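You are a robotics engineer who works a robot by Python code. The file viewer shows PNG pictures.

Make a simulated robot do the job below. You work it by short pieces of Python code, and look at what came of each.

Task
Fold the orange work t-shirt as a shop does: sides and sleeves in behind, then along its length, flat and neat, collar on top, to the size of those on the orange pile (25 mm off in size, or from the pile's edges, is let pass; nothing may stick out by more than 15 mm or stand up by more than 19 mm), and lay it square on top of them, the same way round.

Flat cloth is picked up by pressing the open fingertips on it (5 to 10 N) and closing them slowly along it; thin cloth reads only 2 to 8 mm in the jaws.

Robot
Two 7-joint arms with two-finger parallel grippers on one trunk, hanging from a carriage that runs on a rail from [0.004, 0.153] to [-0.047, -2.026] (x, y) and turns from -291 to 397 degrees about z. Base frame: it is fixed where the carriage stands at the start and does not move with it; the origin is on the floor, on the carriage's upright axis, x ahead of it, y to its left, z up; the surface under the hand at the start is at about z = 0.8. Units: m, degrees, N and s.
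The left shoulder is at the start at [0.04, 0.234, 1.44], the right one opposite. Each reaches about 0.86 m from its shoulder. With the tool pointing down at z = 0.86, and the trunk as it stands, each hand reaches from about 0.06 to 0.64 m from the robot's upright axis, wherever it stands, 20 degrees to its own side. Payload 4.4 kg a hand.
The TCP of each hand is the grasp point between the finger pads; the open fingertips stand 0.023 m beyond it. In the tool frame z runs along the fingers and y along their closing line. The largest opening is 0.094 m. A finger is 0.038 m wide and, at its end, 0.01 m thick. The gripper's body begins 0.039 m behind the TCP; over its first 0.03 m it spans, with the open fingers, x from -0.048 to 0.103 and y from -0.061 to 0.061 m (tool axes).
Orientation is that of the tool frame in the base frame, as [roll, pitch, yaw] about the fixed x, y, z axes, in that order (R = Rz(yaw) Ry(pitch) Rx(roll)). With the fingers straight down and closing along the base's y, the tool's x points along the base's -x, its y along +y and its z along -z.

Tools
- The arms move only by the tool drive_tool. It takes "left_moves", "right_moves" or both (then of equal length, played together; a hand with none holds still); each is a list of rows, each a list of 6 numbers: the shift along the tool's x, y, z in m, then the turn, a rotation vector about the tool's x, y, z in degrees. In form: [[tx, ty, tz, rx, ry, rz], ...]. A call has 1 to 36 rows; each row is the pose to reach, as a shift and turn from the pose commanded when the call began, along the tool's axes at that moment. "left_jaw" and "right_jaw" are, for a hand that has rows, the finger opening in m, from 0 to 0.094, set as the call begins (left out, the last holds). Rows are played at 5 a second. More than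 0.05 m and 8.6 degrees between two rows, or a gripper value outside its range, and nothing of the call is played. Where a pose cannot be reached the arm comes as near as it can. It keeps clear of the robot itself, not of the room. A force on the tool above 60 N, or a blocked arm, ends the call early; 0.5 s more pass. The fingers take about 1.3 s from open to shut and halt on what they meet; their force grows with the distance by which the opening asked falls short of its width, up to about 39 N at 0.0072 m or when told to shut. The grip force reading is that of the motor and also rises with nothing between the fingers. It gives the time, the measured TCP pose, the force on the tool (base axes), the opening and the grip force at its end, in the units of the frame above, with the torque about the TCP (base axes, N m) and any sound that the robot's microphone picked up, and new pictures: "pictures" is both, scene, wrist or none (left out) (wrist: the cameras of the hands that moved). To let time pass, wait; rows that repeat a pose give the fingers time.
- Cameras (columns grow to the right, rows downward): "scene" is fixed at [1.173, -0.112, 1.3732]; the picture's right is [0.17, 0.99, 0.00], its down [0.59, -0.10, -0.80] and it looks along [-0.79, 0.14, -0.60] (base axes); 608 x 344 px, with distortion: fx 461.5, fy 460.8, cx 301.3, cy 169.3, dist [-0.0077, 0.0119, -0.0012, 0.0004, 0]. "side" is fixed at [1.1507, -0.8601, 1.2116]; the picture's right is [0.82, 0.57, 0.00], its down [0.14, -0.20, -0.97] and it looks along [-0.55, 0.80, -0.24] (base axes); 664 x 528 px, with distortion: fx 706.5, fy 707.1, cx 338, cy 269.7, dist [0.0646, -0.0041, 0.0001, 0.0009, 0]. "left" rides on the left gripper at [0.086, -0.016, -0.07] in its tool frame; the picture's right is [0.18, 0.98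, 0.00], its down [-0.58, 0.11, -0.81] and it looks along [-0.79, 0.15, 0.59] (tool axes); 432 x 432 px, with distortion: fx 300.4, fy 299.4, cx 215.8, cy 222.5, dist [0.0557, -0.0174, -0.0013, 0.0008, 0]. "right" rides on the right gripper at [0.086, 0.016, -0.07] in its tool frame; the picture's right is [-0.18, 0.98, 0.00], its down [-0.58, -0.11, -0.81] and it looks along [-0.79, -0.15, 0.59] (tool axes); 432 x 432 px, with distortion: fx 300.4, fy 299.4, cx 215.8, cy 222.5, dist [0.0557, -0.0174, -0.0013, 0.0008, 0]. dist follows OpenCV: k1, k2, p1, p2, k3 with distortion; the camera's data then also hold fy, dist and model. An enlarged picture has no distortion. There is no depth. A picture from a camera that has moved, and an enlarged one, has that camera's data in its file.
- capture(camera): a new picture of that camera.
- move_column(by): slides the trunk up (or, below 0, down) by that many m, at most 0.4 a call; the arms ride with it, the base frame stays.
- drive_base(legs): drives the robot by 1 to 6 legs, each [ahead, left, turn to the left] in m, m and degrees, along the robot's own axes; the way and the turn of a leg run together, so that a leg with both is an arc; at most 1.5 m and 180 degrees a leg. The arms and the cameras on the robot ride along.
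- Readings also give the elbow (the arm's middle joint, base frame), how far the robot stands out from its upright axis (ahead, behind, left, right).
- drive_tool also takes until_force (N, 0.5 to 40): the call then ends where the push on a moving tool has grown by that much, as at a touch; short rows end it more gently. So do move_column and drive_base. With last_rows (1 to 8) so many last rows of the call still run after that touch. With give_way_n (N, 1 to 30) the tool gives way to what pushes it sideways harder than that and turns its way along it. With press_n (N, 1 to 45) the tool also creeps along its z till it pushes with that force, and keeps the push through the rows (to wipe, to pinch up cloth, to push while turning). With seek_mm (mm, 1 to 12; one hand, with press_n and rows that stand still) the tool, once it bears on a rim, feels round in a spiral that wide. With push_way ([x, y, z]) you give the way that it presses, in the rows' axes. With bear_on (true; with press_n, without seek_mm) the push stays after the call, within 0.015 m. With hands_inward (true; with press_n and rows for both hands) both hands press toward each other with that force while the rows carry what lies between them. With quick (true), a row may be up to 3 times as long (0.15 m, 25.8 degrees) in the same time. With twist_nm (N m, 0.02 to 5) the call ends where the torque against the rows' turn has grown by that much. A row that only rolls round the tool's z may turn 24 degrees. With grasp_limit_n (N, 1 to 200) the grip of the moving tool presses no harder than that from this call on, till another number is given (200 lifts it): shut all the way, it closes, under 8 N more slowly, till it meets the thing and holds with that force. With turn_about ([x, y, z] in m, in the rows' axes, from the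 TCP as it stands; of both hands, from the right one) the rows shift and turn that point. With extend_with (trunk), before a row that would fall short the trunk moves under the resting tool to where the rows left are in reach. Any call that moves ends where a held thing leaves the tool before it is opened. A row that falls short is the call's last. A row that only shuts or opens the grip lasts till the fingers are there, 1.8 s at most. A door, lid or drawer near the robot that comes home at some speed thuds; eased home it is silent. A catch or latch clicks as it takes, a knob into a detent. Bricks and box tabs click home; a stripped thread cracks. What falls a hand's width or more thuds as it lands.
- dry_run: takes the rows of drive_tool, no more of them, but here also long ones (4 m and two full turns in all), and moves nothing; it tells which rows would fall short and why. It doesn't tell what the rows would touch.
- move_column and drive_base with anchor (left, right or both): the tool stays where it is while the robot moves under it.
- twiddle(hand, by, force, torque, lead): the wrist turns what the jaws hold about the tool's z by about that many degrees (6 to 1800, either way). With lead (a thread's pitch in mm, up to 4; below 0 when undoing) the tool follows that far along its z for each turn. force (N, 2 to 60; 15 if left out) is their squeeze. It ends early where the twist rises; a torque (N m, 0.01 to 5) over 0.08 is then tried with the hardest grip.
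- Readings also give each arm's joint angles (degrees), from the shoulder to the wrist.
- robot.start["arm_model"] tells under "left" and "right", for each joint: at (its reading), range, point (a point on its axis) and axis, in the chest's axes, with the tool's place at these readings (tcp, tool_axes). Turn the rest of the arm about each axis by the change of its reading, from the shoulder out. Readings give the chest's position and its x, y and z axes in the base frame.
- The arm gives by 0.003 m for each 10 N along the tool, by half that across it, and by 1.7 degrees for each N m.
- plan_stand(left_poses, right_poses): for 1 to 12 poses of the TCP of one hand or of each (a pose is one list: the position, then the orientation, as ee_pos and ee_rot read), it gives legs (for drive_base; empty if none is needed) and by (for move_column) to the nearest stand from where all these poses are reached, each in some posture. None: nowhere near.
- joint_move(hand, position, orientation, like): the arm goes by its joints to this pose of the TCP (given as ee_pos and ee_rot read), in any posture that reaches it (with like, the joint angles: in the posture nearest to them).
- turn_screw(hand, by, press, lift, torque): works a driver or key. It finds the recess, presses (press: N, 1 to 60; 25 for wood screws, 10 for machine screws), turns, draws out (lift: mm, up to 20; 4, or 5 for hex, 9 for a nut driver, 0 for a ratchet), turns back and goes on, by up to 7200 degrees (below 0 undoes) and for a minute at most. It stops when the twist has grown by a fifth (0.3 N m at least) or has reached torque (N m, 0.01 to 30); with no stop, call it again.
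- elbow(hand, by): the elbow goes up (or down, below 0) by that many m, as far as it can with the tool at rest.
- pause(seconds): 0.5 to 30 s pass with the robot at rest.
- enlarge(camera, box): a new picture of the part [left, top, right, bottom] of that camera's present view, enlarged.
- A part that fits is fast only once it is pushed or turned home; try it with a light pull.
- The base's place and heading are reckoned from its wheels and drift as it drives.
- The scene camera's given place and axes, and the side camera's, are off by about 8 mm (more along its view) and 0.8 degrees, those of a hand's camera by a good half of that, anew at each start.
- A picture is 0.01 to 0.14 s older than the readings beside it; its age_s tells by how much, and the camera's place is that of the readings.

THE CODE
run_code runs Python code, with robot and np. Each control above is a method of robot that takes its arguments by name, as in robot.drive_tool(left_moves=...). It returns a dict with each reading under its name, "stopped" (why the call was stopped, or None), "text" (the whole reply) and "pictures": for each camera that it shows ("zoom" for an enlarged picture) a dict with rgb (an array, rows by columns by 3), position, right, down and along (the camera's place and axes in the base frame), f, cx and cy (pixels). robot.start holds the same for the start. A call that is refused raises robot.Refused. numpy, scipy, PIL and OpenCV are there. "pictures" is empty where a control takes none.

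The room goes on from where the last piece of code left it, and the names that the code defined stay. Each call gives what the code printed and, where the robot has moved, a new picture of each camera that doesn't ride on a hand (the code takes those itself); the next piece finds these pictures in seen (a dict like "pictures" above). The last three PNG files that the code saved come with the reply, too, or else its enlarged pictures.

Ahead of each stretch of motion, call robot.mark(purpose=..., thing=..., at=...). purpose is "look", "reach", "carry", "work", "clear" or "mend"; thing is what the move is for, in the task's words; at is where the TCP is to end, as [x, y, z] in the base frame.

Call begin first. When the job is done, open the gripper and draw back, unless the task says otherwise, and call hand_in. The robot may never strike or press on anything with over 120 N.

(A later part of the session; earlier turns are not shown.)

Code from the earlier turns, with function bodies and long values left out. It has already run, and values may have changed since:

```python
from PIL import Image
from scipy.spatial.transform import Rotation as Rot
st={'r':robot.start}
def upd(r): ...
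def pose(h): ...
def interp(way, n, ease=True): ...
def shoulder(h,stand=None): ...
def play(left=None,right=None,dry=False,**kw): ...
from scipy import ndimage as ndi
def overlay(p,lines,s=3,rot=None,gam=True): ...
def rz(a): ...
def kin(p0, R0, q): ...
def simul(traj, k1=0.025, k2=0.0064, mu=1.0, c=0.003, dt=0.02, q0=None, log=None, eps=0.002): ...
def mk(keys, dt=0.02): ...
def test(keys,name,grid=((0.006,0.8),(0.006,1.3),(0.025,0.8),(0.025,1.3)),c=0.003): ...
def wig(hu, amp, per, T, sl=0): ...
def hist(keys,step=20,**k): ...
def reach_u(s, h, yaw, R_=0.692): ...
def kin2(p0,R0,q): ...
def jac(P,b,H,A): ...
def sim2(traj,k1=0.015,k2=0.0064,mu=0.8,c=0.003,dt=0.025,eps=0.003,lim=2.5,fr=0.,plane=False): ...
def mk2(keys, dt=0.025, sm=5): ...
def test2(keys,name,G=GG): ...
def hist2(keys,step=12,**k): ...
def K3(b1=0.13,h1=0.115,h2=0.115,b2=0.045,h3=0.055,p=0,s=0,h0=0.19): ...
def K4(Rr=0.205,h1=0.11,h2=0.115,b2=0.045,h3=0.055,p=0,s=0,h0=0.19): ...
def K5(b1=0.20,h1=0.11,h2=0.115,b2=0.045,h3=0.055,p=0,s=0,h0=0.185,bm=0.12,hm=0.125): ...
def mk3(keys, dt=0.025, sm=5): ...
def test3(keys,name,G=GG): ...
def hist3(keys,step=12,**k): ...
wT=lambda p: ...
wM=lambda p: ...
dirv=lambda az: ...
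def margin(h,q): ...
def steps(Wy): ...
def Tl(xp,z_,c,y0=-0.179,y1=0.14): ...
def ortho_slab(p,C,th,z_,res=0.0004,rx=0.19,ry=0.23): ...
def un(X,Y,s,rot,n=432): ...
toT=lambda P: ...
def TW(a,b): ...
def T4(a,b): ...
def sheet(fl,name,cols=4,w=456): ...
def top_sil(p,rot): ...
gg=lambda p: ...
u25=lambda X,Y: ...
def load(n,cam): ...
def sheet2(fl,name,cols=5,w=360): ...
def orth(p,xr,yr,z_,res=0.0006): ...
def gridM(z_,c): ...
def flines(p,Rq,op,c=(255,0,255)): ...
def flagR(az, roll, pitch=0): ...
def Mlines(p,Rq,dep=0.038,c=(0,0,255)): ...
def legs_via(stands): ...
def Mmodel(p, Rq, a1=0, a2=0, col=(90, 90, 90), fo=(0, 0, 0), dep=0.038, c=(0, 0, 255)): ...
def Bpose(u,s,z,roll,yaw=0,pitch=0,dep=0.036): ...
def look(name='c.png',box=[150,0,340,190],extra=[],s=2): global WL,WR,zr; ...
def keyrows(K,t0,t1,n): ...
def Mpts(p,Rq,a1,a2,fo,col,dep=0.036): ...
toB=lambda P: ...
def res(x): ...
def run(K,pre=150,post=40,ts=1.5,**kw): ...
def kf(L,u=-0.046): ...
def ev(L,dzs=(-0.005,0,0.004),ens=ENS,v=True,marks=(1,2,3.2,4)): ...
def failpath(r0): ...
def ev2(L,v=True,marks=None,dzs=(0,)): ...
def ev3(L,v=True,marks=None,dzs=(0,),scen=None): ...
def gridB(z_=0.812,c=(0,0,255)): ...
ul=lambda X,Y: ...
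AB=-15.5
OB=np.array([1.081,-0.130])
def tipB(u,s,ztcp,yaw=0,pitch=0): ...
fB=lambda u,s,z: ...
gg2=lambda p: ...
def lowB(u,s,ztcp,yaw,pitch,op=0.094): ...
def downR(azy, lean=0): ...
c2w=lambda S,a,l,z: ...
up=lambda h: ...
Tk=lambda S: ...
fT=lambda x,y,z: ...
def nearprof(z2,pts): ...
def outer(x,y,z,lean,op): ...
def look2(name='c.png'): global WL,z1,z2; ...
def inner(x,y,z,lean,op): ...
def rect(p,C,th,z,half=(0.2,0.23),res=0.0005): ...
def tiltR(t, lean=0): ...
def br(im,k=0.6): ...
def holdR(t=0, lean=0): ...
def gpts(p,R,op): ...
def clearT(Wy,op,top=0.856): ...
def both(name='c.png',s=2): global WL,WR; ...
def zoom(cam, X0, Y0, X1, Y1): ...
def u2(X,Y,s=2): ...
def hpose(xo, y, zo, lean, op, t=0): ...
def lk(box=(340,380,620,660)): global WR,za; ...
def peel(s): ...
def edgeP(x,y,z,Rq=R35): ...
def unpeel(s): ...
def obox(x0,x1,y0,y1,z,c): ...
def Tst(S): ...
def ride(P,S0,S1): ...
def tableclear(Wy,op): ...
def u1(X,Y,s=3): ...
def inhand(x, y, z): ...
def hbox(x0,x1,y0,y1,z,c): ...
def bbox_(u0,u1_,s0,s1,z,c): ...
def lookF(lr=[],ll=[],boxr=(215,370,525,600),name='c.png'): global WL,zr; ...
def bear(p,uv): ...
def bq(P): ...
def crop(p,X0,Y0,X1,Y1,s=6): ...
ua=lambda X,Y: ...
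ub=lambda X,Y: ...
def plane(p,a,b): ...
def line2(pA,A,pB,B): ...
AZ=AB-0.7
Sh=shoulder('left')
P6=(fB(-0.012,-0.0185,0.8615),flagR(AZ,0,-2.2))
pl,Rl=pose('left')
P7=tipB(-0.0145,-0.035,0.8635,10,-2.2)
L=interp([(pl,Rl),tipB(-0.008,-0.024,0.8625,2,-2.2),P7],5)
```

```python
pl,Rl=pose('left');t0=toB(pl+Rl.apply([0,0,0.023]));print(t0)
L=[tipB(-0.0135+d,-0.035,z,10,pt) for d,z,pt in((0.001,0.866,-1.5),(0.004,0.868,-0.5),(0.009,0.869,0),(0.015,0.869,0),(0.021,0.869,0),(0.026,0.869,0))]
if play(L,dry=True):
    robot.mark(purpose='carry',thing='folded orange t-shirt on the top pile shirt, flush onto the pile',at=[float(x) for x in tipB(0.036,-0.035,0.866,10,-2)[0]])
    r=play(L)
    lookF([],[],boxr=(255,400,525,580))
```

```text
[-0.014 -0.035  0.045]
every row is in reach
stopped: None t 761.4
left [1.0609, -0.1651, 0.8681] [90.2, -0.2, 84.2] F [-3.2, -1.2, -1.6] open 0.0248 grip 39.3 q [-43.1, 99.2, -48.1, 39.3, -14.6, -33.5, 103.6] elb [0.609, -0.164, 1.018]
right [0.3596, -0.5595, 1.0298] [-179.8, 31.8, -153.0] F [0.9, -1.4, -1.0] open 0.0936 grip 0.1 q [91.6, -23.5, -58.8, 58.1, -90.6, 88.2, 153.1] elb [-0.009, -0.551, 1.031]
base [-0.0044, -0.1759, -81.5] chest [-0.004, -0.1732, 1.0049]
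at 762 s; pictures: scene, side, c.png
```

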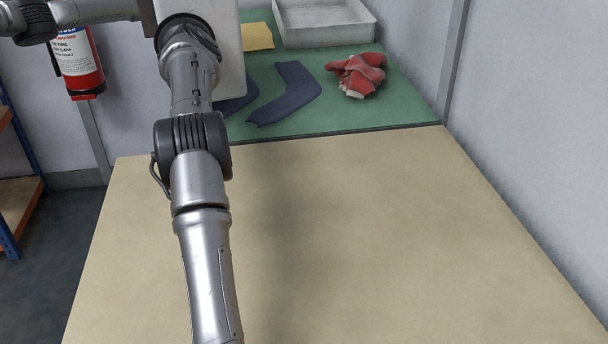

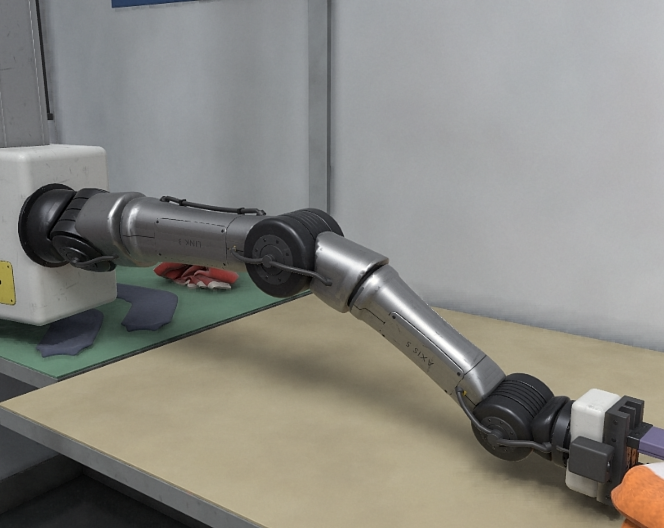

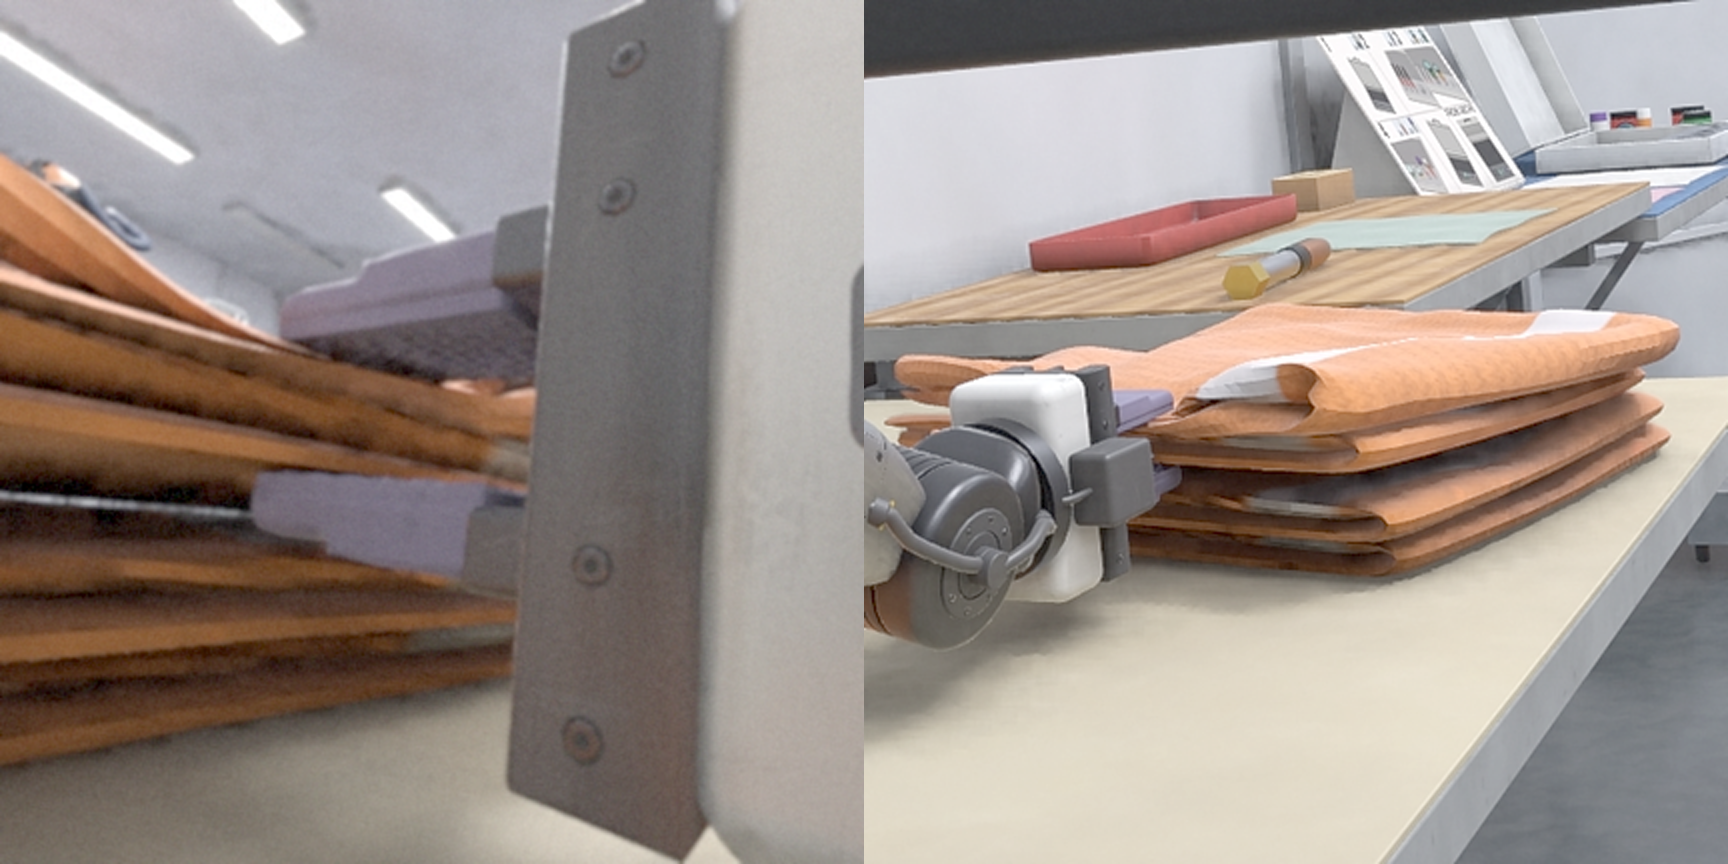

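```python
zA=zoom('right',250,420,400,570);zB=zoom('right',370,420,520,570)
Image.fromarray(np.hstack([overlay(zA,[],2,2),overlay(zB,[],2,2)])).save('a.png')
r0=robot.capture(camera='left');print(r0.get('time_s'),r0['text'][:200])
print(st['r']['left_torque'],st['r'].get('sound'),st['r']['text'][-600:])
```

```text
None taken
[0.03, 0.41, 0.17] None 298]
right_ee_rot: [-179.8, 31.8, -153.0]
right_ft_force: [0.9, -1.4, -1.0]
right_torque: [0.32, 0.01, 0.17]
right_opening: 0.0936
right_grasp_force: 0.1
right_joint angles: [91.6, -23.5, -58.8, 58.1, -90.6, 88.2, 153.1]
right_elbow: [-0.009, -0.551, 1.031]
left joints allow a turn about the tool's z of: [290.0, -80.0]
trunk travel left (down, up): [-0.141, 0.629]
robot x, y, heading: [-0.0044, -0.1759, -81.5]
stands out: [0.51, 0.09, 1.08, 0.31]
chest position: [-0.004, -0.1732, 1.0049]
chest axes: [[0.1457, -0.9893, -0.0002], [0.9893, 0.1457, -0.0002], [0.0003, -0.0002, 1.0]]
stops so far: 1
at 766 s; pictures: a.png
```

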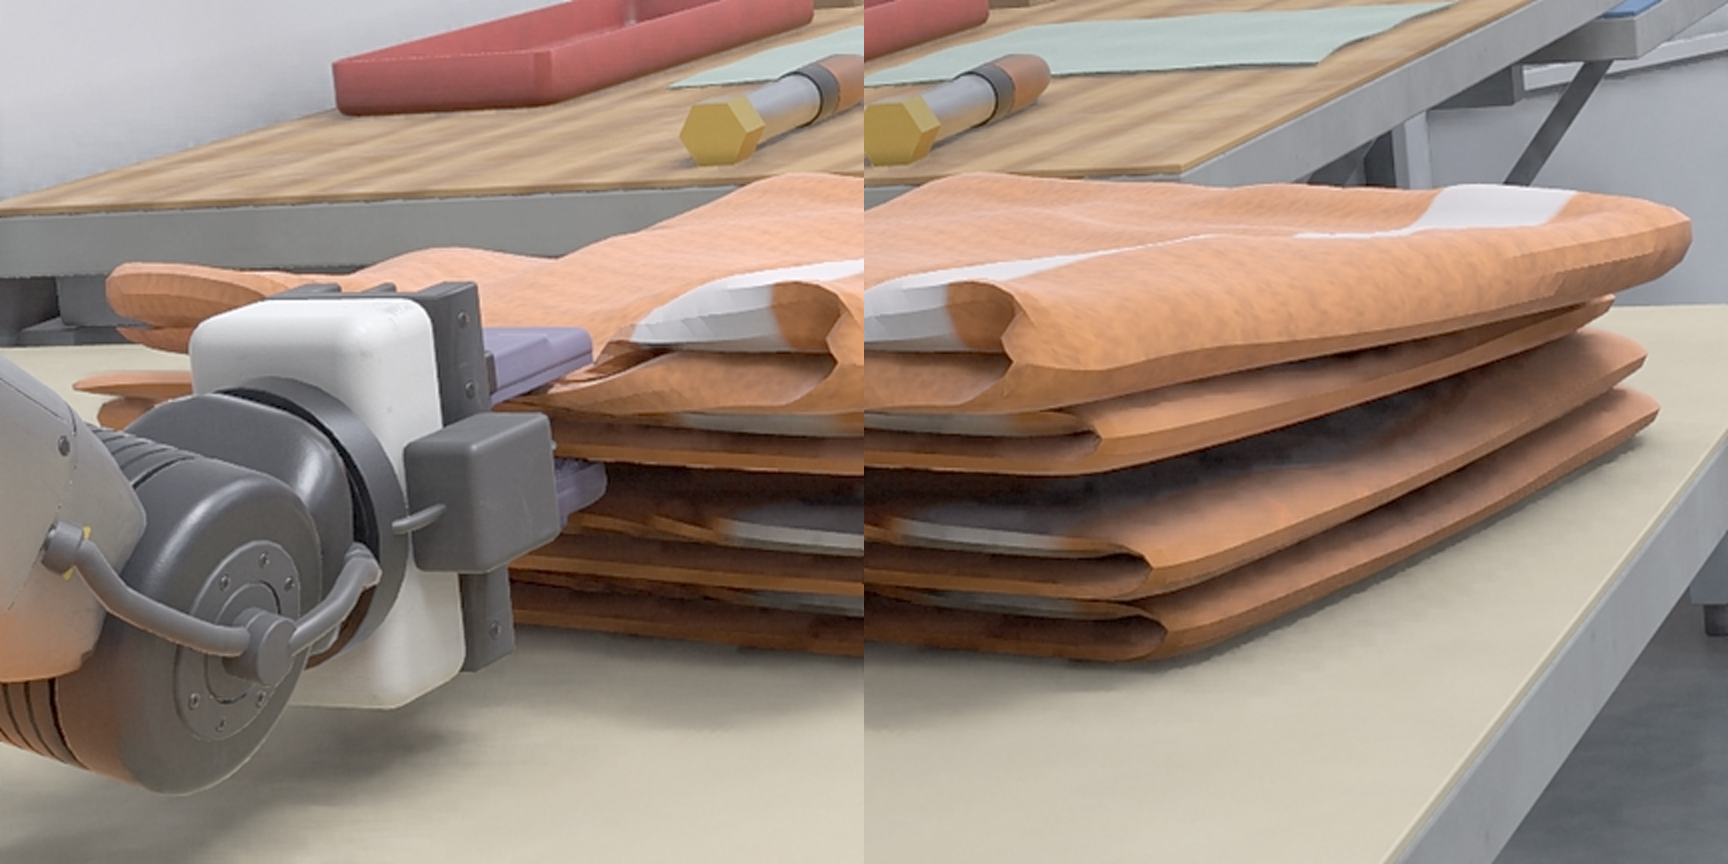

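```python
def tipR(u,s,z,yaw,pt,roll):
    Rq=flagR(AB+yaw,0,pt);Rq=Rot.from_rotvec(np.r_[dirv(AB)[:2],0]*np.radians(roll))*Rq
    return (np.r_[OB+rz(AB)@[u,s],z]-Rq.apply([0,0,0.023]),Rq)
SH=[]
def metric():
    z=zoom('right',370,420,520,570);im=overlay(z,[],2,2);SH.append(im)
    a=im.astype(int);m=(a[...,0]-a[...,2]>45)&(a[...,0]-a[...,1]>28)
    m=ndi.binary_opening(m,iterations=1);m[:130]=0;m[322:]=0;m[:,:690]=0
    return int(np.nonzero(m.any(0))[0].max())
ms=[metric()]
robot.mark(purpose='mend',thing='turn the folded t-shirt back square on the pile shirt',at=[float(x) for x in pose('left')[0]])
r=play([tipR(0.0115,-0.035,0.870,10,0.5,-1.8),tipR(0.0105,-0.035,0.871,10,1,-3.5)])
ms.append(metric())
for i in range(8):
    r=upd(robot.pause(seconds=0.5));ms.append(metric())
    if ms[-1]<=762 or (i>=1 and ms[-1]>ms[1]-3): break
print(ms,r['time_s'])
r=play([tipR(0.0095,-0.035,0.867,10,-0.5,-1.5),tipR(0.009,-0.035,0.8635,10,-2.2,0)])
r=play([tipR(0.009,-0.035,0.8635,10,-2.2,0)],left_jaw=0.068)
ms.append(metric());print(ms)
Image.fromarray(np.vstack([np.hstack([SH[0][100:680],SH[1][100:680]]),np.hstack([SH[-2][100:680],SH[-1][100:680]])])).save('a.png')
lookF([],[],boxr=(255,400,525,580))
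```

```text
stopped: None t 768.5
left [1.059, -0.1642, 0.8712] [89.7, 3.4, 84.6] F [-1.6, -2.0, -0.7] open 0.0246 grip 39.0 q [-41.5, 100.1, -50.7, 40.9, -13.0, -34.7, 106.8] elb [0.609, -0.167, 1.023]
right [0.3598, -0.5594, 1.0298] [-179.8, 31.8, -153.0] F [0.9, -1.5, -1.0] open 0.0936 grip 0.0 q [91.6, -23.5, -58.8, 58.1, -90.6, 88.2, 153.1] elb [-0.009, -0.551, 1.031]
base [-0.0044, -0.1759, -81.5] chest [-0.0038, -0.1731, 1.0048]
[837, 823, 823, 825] 769.9
stopped: None t 770.9
left [1.0577, -0.1638, 0.8646] [91.5, 0.2, 84.3] F [-1.8, -2.7, 0.1] open 0.0246 grip 39.2 q [-42.1, 100.3, -51.2, 41.4, -14.2, -33.5, 105.7] elb [0.609, -0.167, 1.024]
right [0.3599, -0.5598, 1.03] [-179.8, 31.8, -153.0] F [1.0, -1.6, -1.1] open 0.0936 grip 0.0 q [91.6, -23.5, -58.8, 58.1, -90.6, 88.2, 153.1] elb [-0.009, -0.551, 1.031]
base [-0.0044, -0.1759, -81.5] chest [-0.0037, -0.1734, 1.0048]
stopped: None t 772.1
left [1.0578, -0.1639, 0.8649] [92.5, 0.2, 84.7] F [-1.1, -1.7, 0.9] open 0.0682 grip 0.1 q [-41.9, 100.8, -51.9, 41.7, -13.4, -32.4, 105.6] elb [0.609, -0.169, 1.026]
right [0.3598, -0.5596, 1.0299] [-179.8, 31.8, -153.0] F [0.9, -1.9, -1.5] open 0.0936 grip 0.1 q [91.6, -23.5, -58.8, 58.1, -90.6, 88.2, 153.1] elb [-0.009, -0.551, 1.031]
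base [-0.0044, -0.1759, -81.5] chest [-0.0037, -0.1733, 1.0049]
[837, 823, 823, 825, 837]
at 772 s; pictures: scene, side, a.png, c.png
```

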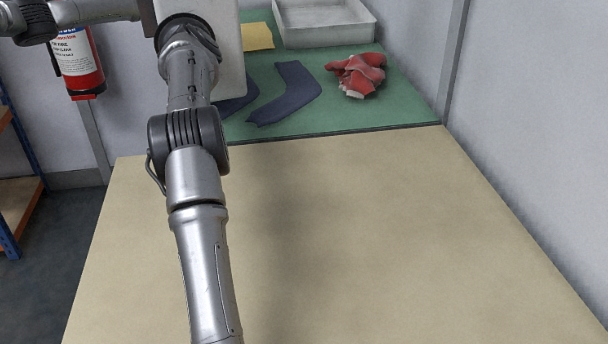

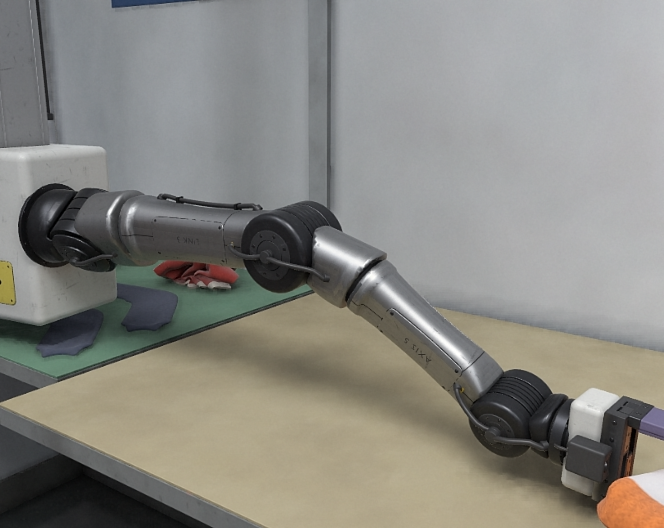

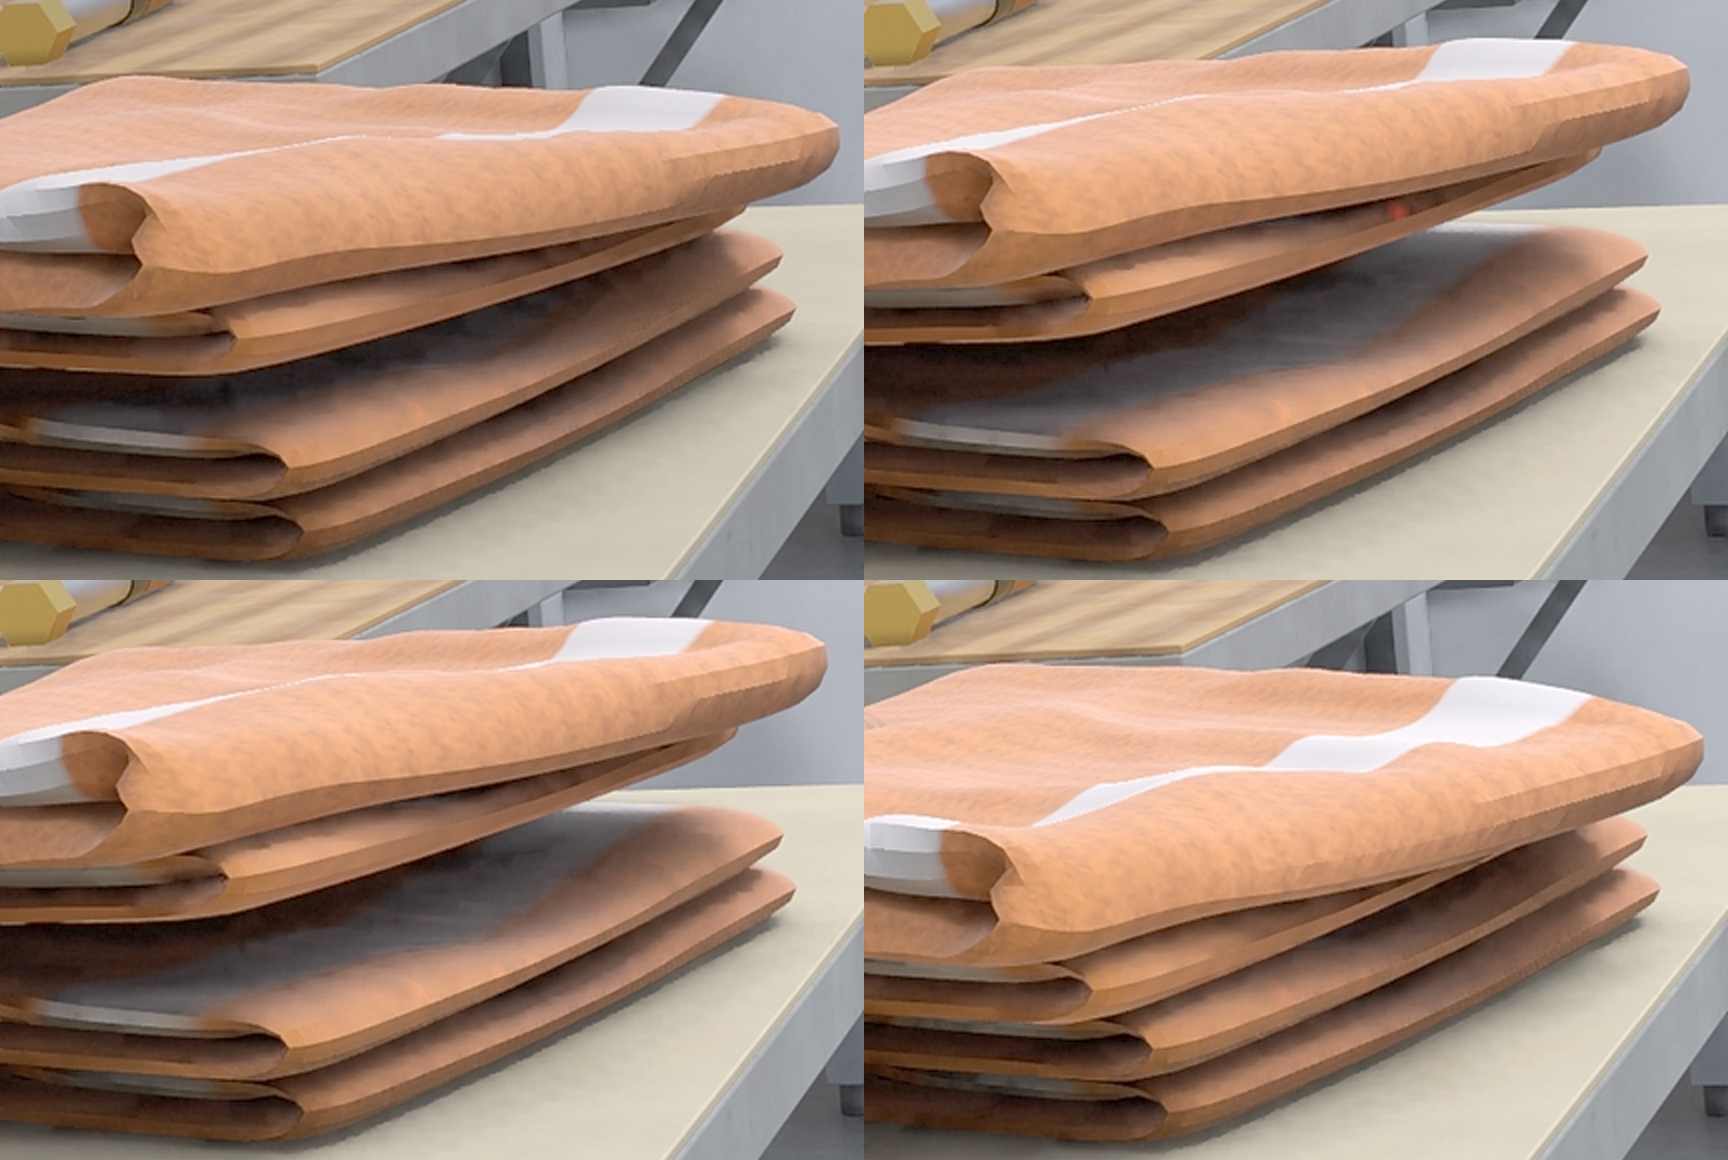

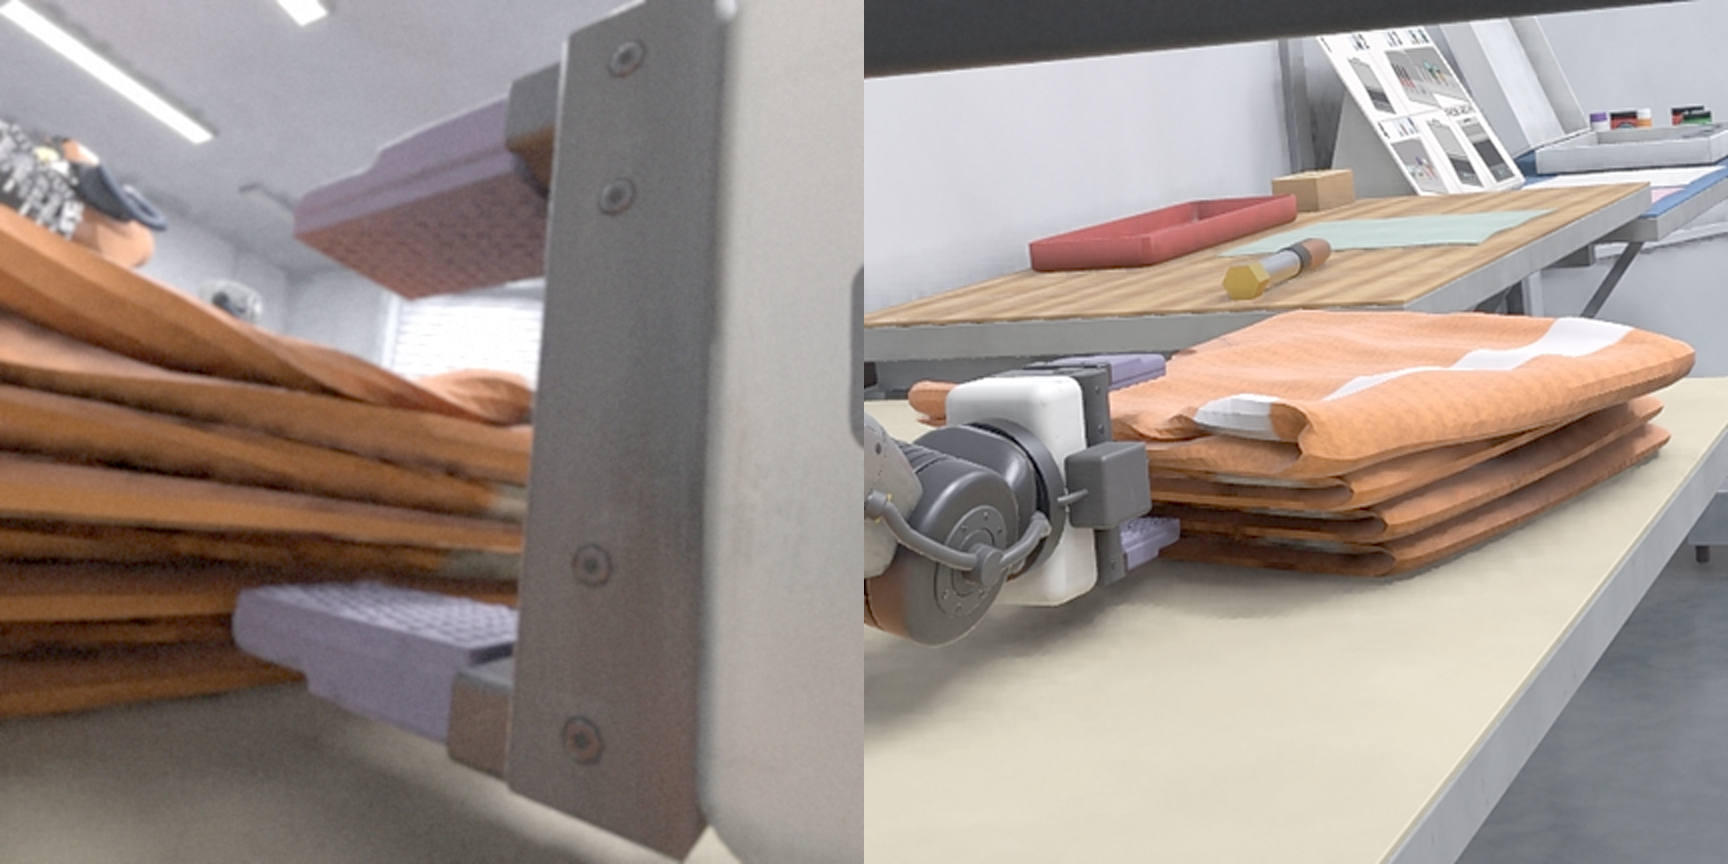

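```python
pl,Rl=pose('left');Sh=shoulder('left')
Pm=tipB(0.0095,0.014,0.8635,3,-2.2);print(np.linalg.norm(Pm[0]-0.162*Pm[1].apply([0,0,1])-Sh))
L=interp([(pl,Rl),tipB(0.005,-0.01,0.8635,6,-2.2),Pm],5)
if play(L,dry=True):
    robot.mark(purpose='mend',thing='turn the folded t-shirt back square on the pile shirt',at=[float(x) for x in Pm[0]])
    r=play(L)
    SH=[];ms=[metric()];ts=[r['time_s']]
    r=play([Pm],left_jaw=0.0);ms.append(metric());ts.append(r['time_s'])
    for i in range(14):
        if ms[-1]<=768 or ms[-1]>ms[0]+7 or (i>=4 and ms[-1]>ms[-4]-3): break
        r=upd(robot.pause(seconds=0.5));ms.append(metric());ts.append(r['time_s'])
    print(r['left_opening'],r['left_grasp_force'])
    r=play([Pm],left_jaw=0.068);ms.append(metric());ts.append(r['time_s'])
    print(list(zip(ts,ms)))
    Image.fromarray(np.vstack([np.hstack([SH[0][100:680],SH[1][100:680]]),np.hstack([SH[-2][100:680],SH[-1][100:680]])])).save('a.png')
    lookF([],[],boxr=(255,400,525,580))
```

```text
0.6996715521286615
every row is in reach
stopped: None t 773.5
left [1.071, -0.1132, 0.8639] [92.3, 0.2, 77.8] F [-4.0, -2.0, 1.3] open 0.0682 grip 0.0 q [-36.5, 88.8, -49.4, 21.8, -50.2, -27.9, 131.6] elb [0.604, -0.122, 0.967]
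right [0.3598, -0.5596, 1.0298] [-179.8, 31.8, -153.0] F [0.7, -2.3, -0.6] open 0.0936 grip 0.0 q [91.6, -23.5, -58.8, 58.1, -90.6, 88.2, 153.1] elb [-0.009, -0.551, 1.031]
base [-0.0044, -0.1759, -81.5] chest [-0.0038, -0.1732, 1.0048]
stopped: None t 774.6
left [1.0712, -0.115, 0.8643] [92.2, 0.1, 77.2] F [-3.6, -2.4, -0.2] open 0.0232 grip 39.1 q [-36.0, 88.3, -48.3, 21.0, -53.0, -27.9, 132.7] elb [0.603, -0.121, 0.965]
right [0.3598, -0.5599, 1.03] [-179.8, 31.8, -153.0] F [0.1, -2.2, -0.5] open 0.0936 grip 0.0 q [91.6, -23.5, -58.8, 58.1, -90.6, 88.2, 153.1] elb [-0.009, -0.551, 1.031]
base [-0.0044, -0.1759, -81.5] chest [-0.0037, -0.1736, 1.0049]
0.0232 39.0
stopped: None t 776.5
left [1.0718, -0.1143, 0.8653] [91.8, 0.0, 77.4] F [-3.7, -1.8, 0.6] open 0.068 grip 0.1 q [-35.4, 88.0, -47.6, 20.5, -53.5, -27.6, 131.8] elb [0.603, -0.121, 0.963]
right [0.36, -0.5597, 1.03] [-179.8, 31.8, -153.0] F [0.5, -1.9, -0.7] open 0.0936 grip 0.0 q [91.6, -23.5, -58.8, 58.1, -90.6, 88.2, 153.1] elb [-0.009, -0.551, 1.031]
base [-0.0044, -0.1759, -81.5] chest [-0.0036, -0.1734, 1.0049]
[(773.5, 838), (774.6, 842), (775.3, 849), (776.5, 848)]
at 777 s; pictures: scene, side, a.png, c.png
```

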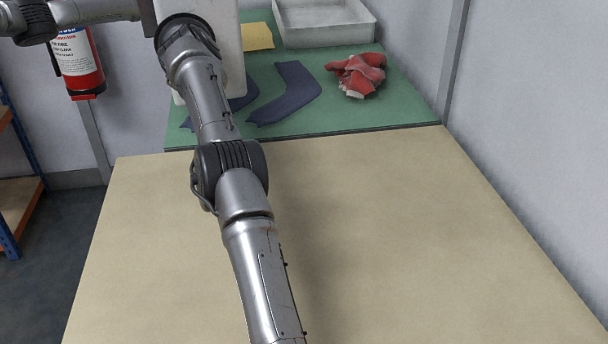

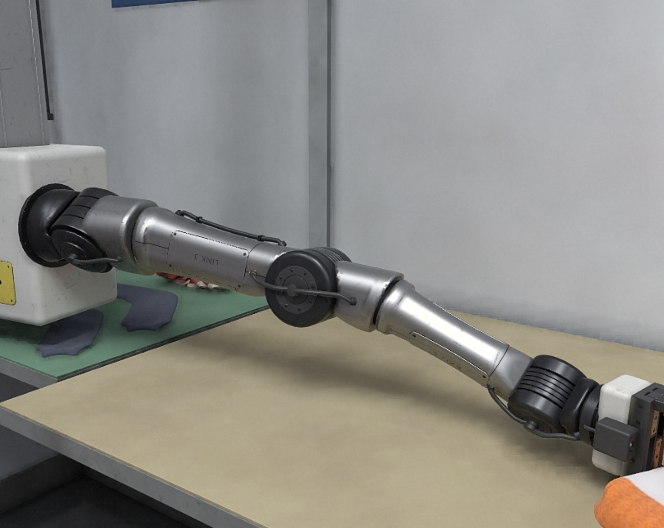

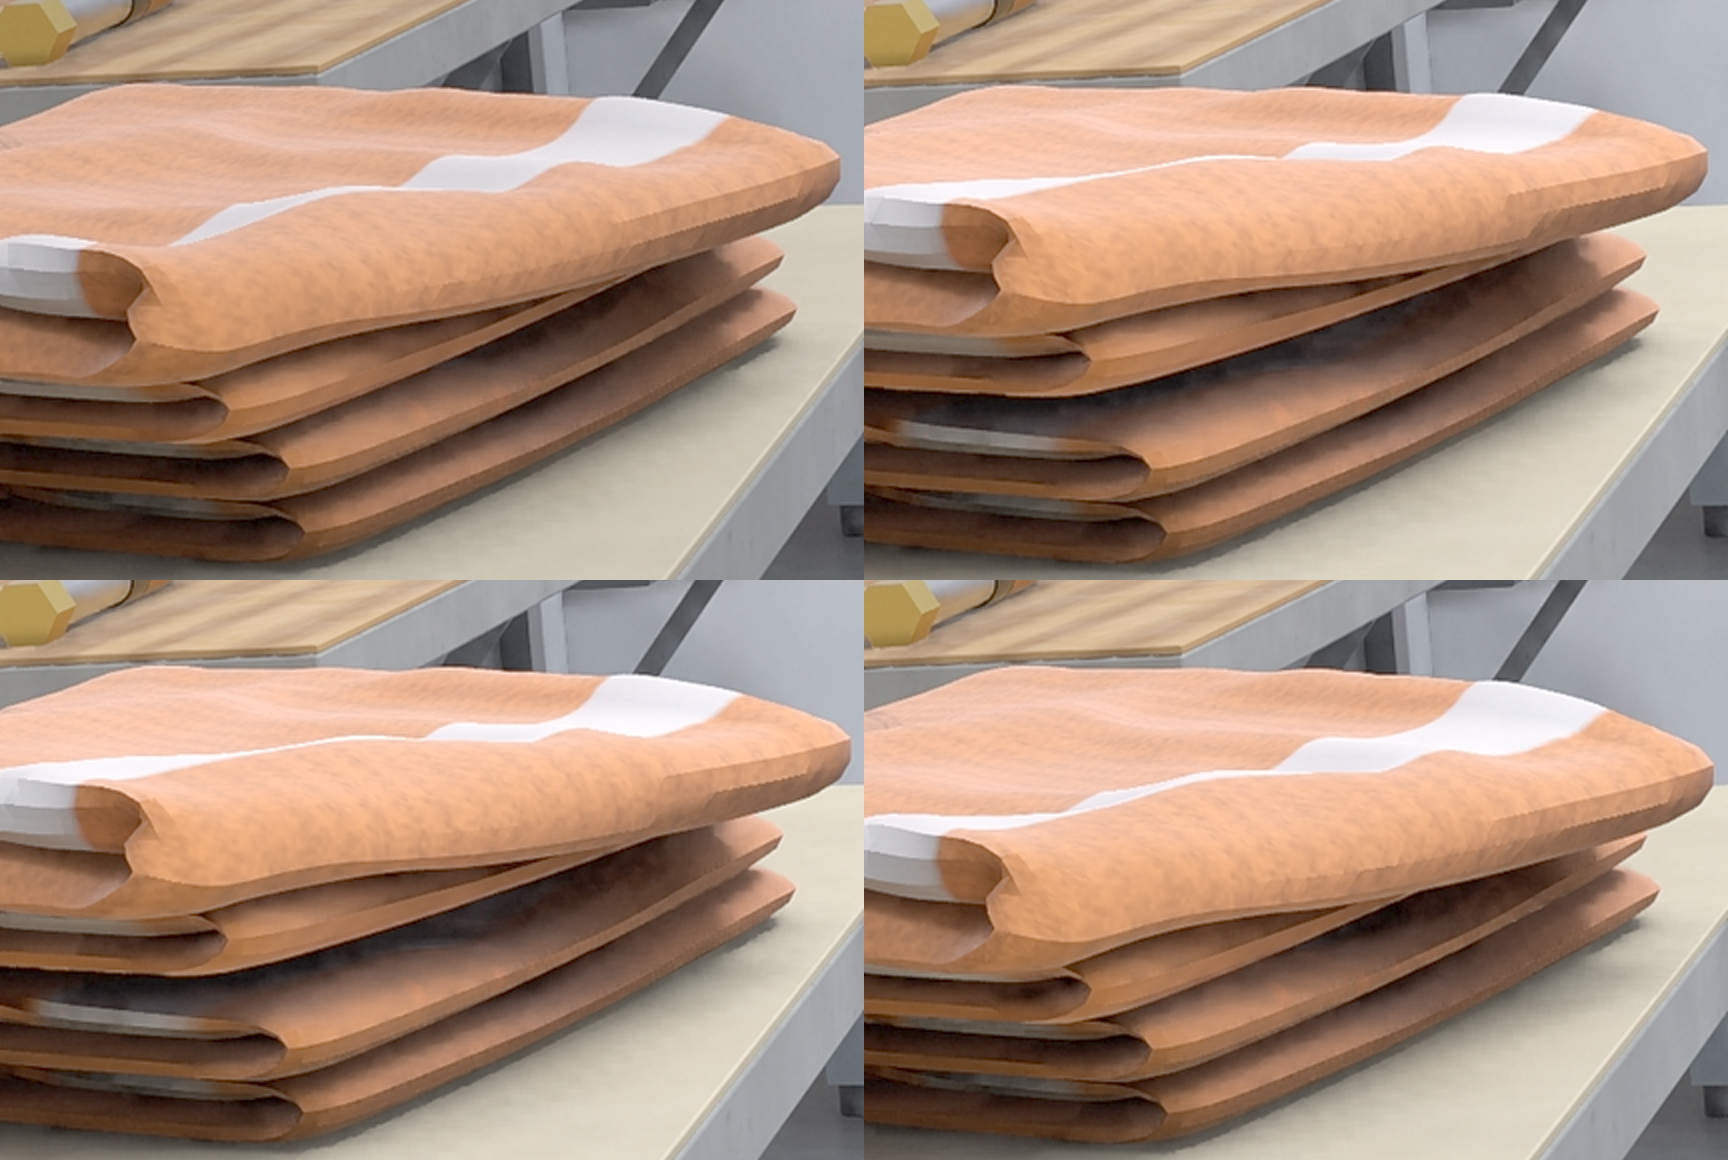

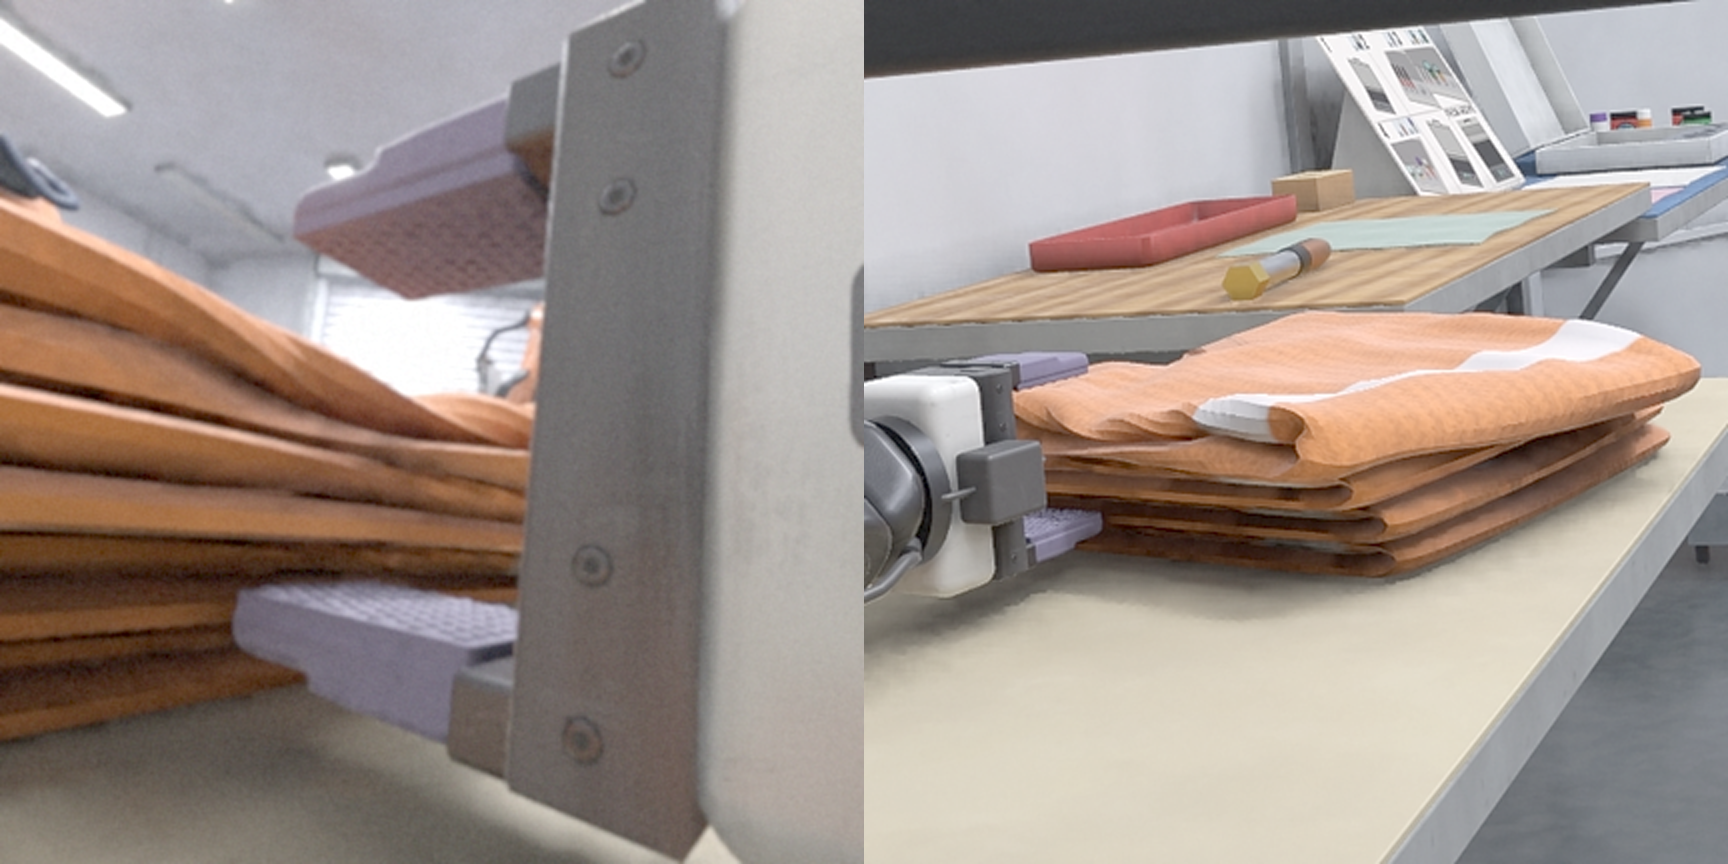

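```python
pl,Rl=pose('left')
Pm=tipB(0.0085,-0.035,0.8635,-10,-2.2);print(np.linalg.norm(Pm[0]-0.162*Pm[1].apply([0,0,1])-Sh))
L=interp([(pl,Rl),tipB(0.004,-0.01,0.8635,-3,-2.2),Pm],5)
Lb=[tipB(0.0085-d,-0.035,z,-10,pt) for d,z,pt in((0.003,0.866,-1),(0.010,0.867,0),(0.018,0.867,0),(0.025,0.866,-1),(0.028,0.864,-2))]
if play(L+Lb,dry=True):
    robot.mark(purpose='mend',thing='near edge of the top pile shirt with the askew t-shirt',at=[float(x) for x in Pm[0]])
    r=play(L)
    SH=[];ms=[metric()];ts=[r['time_s']]
    r=play([Pm],left_jaw=0.0);ms.append(metric());ts.append(r['time_s'])
    for i in range(24):
        if ms[-1]<=755 or ms[-1]>ms[0]+4 or (i>=2 and ms[-1]>ms[-3]-2): break
        r=upd(robot.pause(seconds=0.5));ms.append(metric());ts.append(r['time_s'])
    print(r['left_opening'],r['left_grasp_force'],list(zip(ts,ms)))
    back=ms[-1]>ms[0]-15
    if back: r=play(Lb);ms.append(metric())
    r=play([Lb[-1] if back else Pm],left_jaw=0.072);ms.append(metric());print(back,ms)
    Image.fromarray(np.vstack([np.hstack([SH[0][100:680],SH[1][100:680]]),np.hstack([SH[-2][100:680],SH[-1][100:680]])])).save('a.png')
    lookF([],[],boxr=(255,400,525,580))
```

```text
0.698238780796956
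every row is in reach
stopped: None t 778.2
left [1.059, -0.1558, 0.864] [92.6, -0.2, 64.6] F [-2.5, -1.4, 1.1] open 0.068 grip 0.1 q [-38.9, 89.9, -47.6, 23.6, -64.8, -37.6, 143.2] elb [0.605, -0.126, 0.973]
right [0.3599, -0.5596, 1.0299] [-179.8, 31.8, -153.0] F [0.3, -1.7, -0.6] open 0.0936 grip 0.0 q [91.6, -23.5, -58.8, 58.1, -90.6, 88.2, 153.1] elb [-0.009, -0.551, 1.031]
base [-0.0044, -0.1759, -81.5] chest [-0.0037, -0.1733, 1.0048]
stopped: None t 779.9
left [1.059, -0.1558, 0.8642] [92.4, 0.3, 64.7] F [-4.5, -1.2, 0.9] open 0.0242 grip 38.3 q [-38.8, 89.8, -47.2, 23.5, -64.9, -37.5, 143.4] elb [0.605, -0.126, 0.973]
right [0.3596, -0.5596, 1.0298] [-179.8, 31.8, -153.0] F [0.1, -0.4, -1.0] open 0.0936 grip 0.0 q [91.6, -23.5, -58.8, 58.1, -90.6, 88.2, 153.1] elb [-0.009, -0.551, 1.031]
base [-0.0044, -0.1759, -81.5] chest [-0.004, -0.1733, 1.0048]
0.0236 38.8 [(778.2, 848), (779.9, 850), (780.6, 849), (781.3, 847), (782.0, 845), (782.7, 842), (783.4, 839), (784.0, 836), (784.8, 834), (785.5, 832), (786.1, 830), (786.8, 828), (787.5, 827), (788.2, 826), (788.9, 826)]
stopped: None t 790.6
left [1.0594, -0.1561, 0.8648] [91.8, -0.3, 64.2] F [-2.5, -2.1, 0.7] open 0.0724 grip 0.0 q [-37.3, 88.9, -45.8, 22.2, -67.8, -37.6, 142.8] elb [0.604, -0.124, 0.968]
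right [0.3599, -0.5598, 1.0299] [-179.8, 31.8, -153.0] F [0.1, -0.3, -0.7] open 0.0936 grip 0.0 q [91.6, -23.5, -58.8, 58.1, -90.6, 88.2, 153.1] elb [-0.009, -0.551, 1.03]
base [-0.0044, -0.1759, -81.5] chest [-0.0036, -0.1734, 1.0048]
False [848, 850, 849, 847, 845, 842, 839, 836, 834, 832, 830, 828, 827, 826, 826, 828]
at 791 s; pictures: scene, side, a.png, c.png
```

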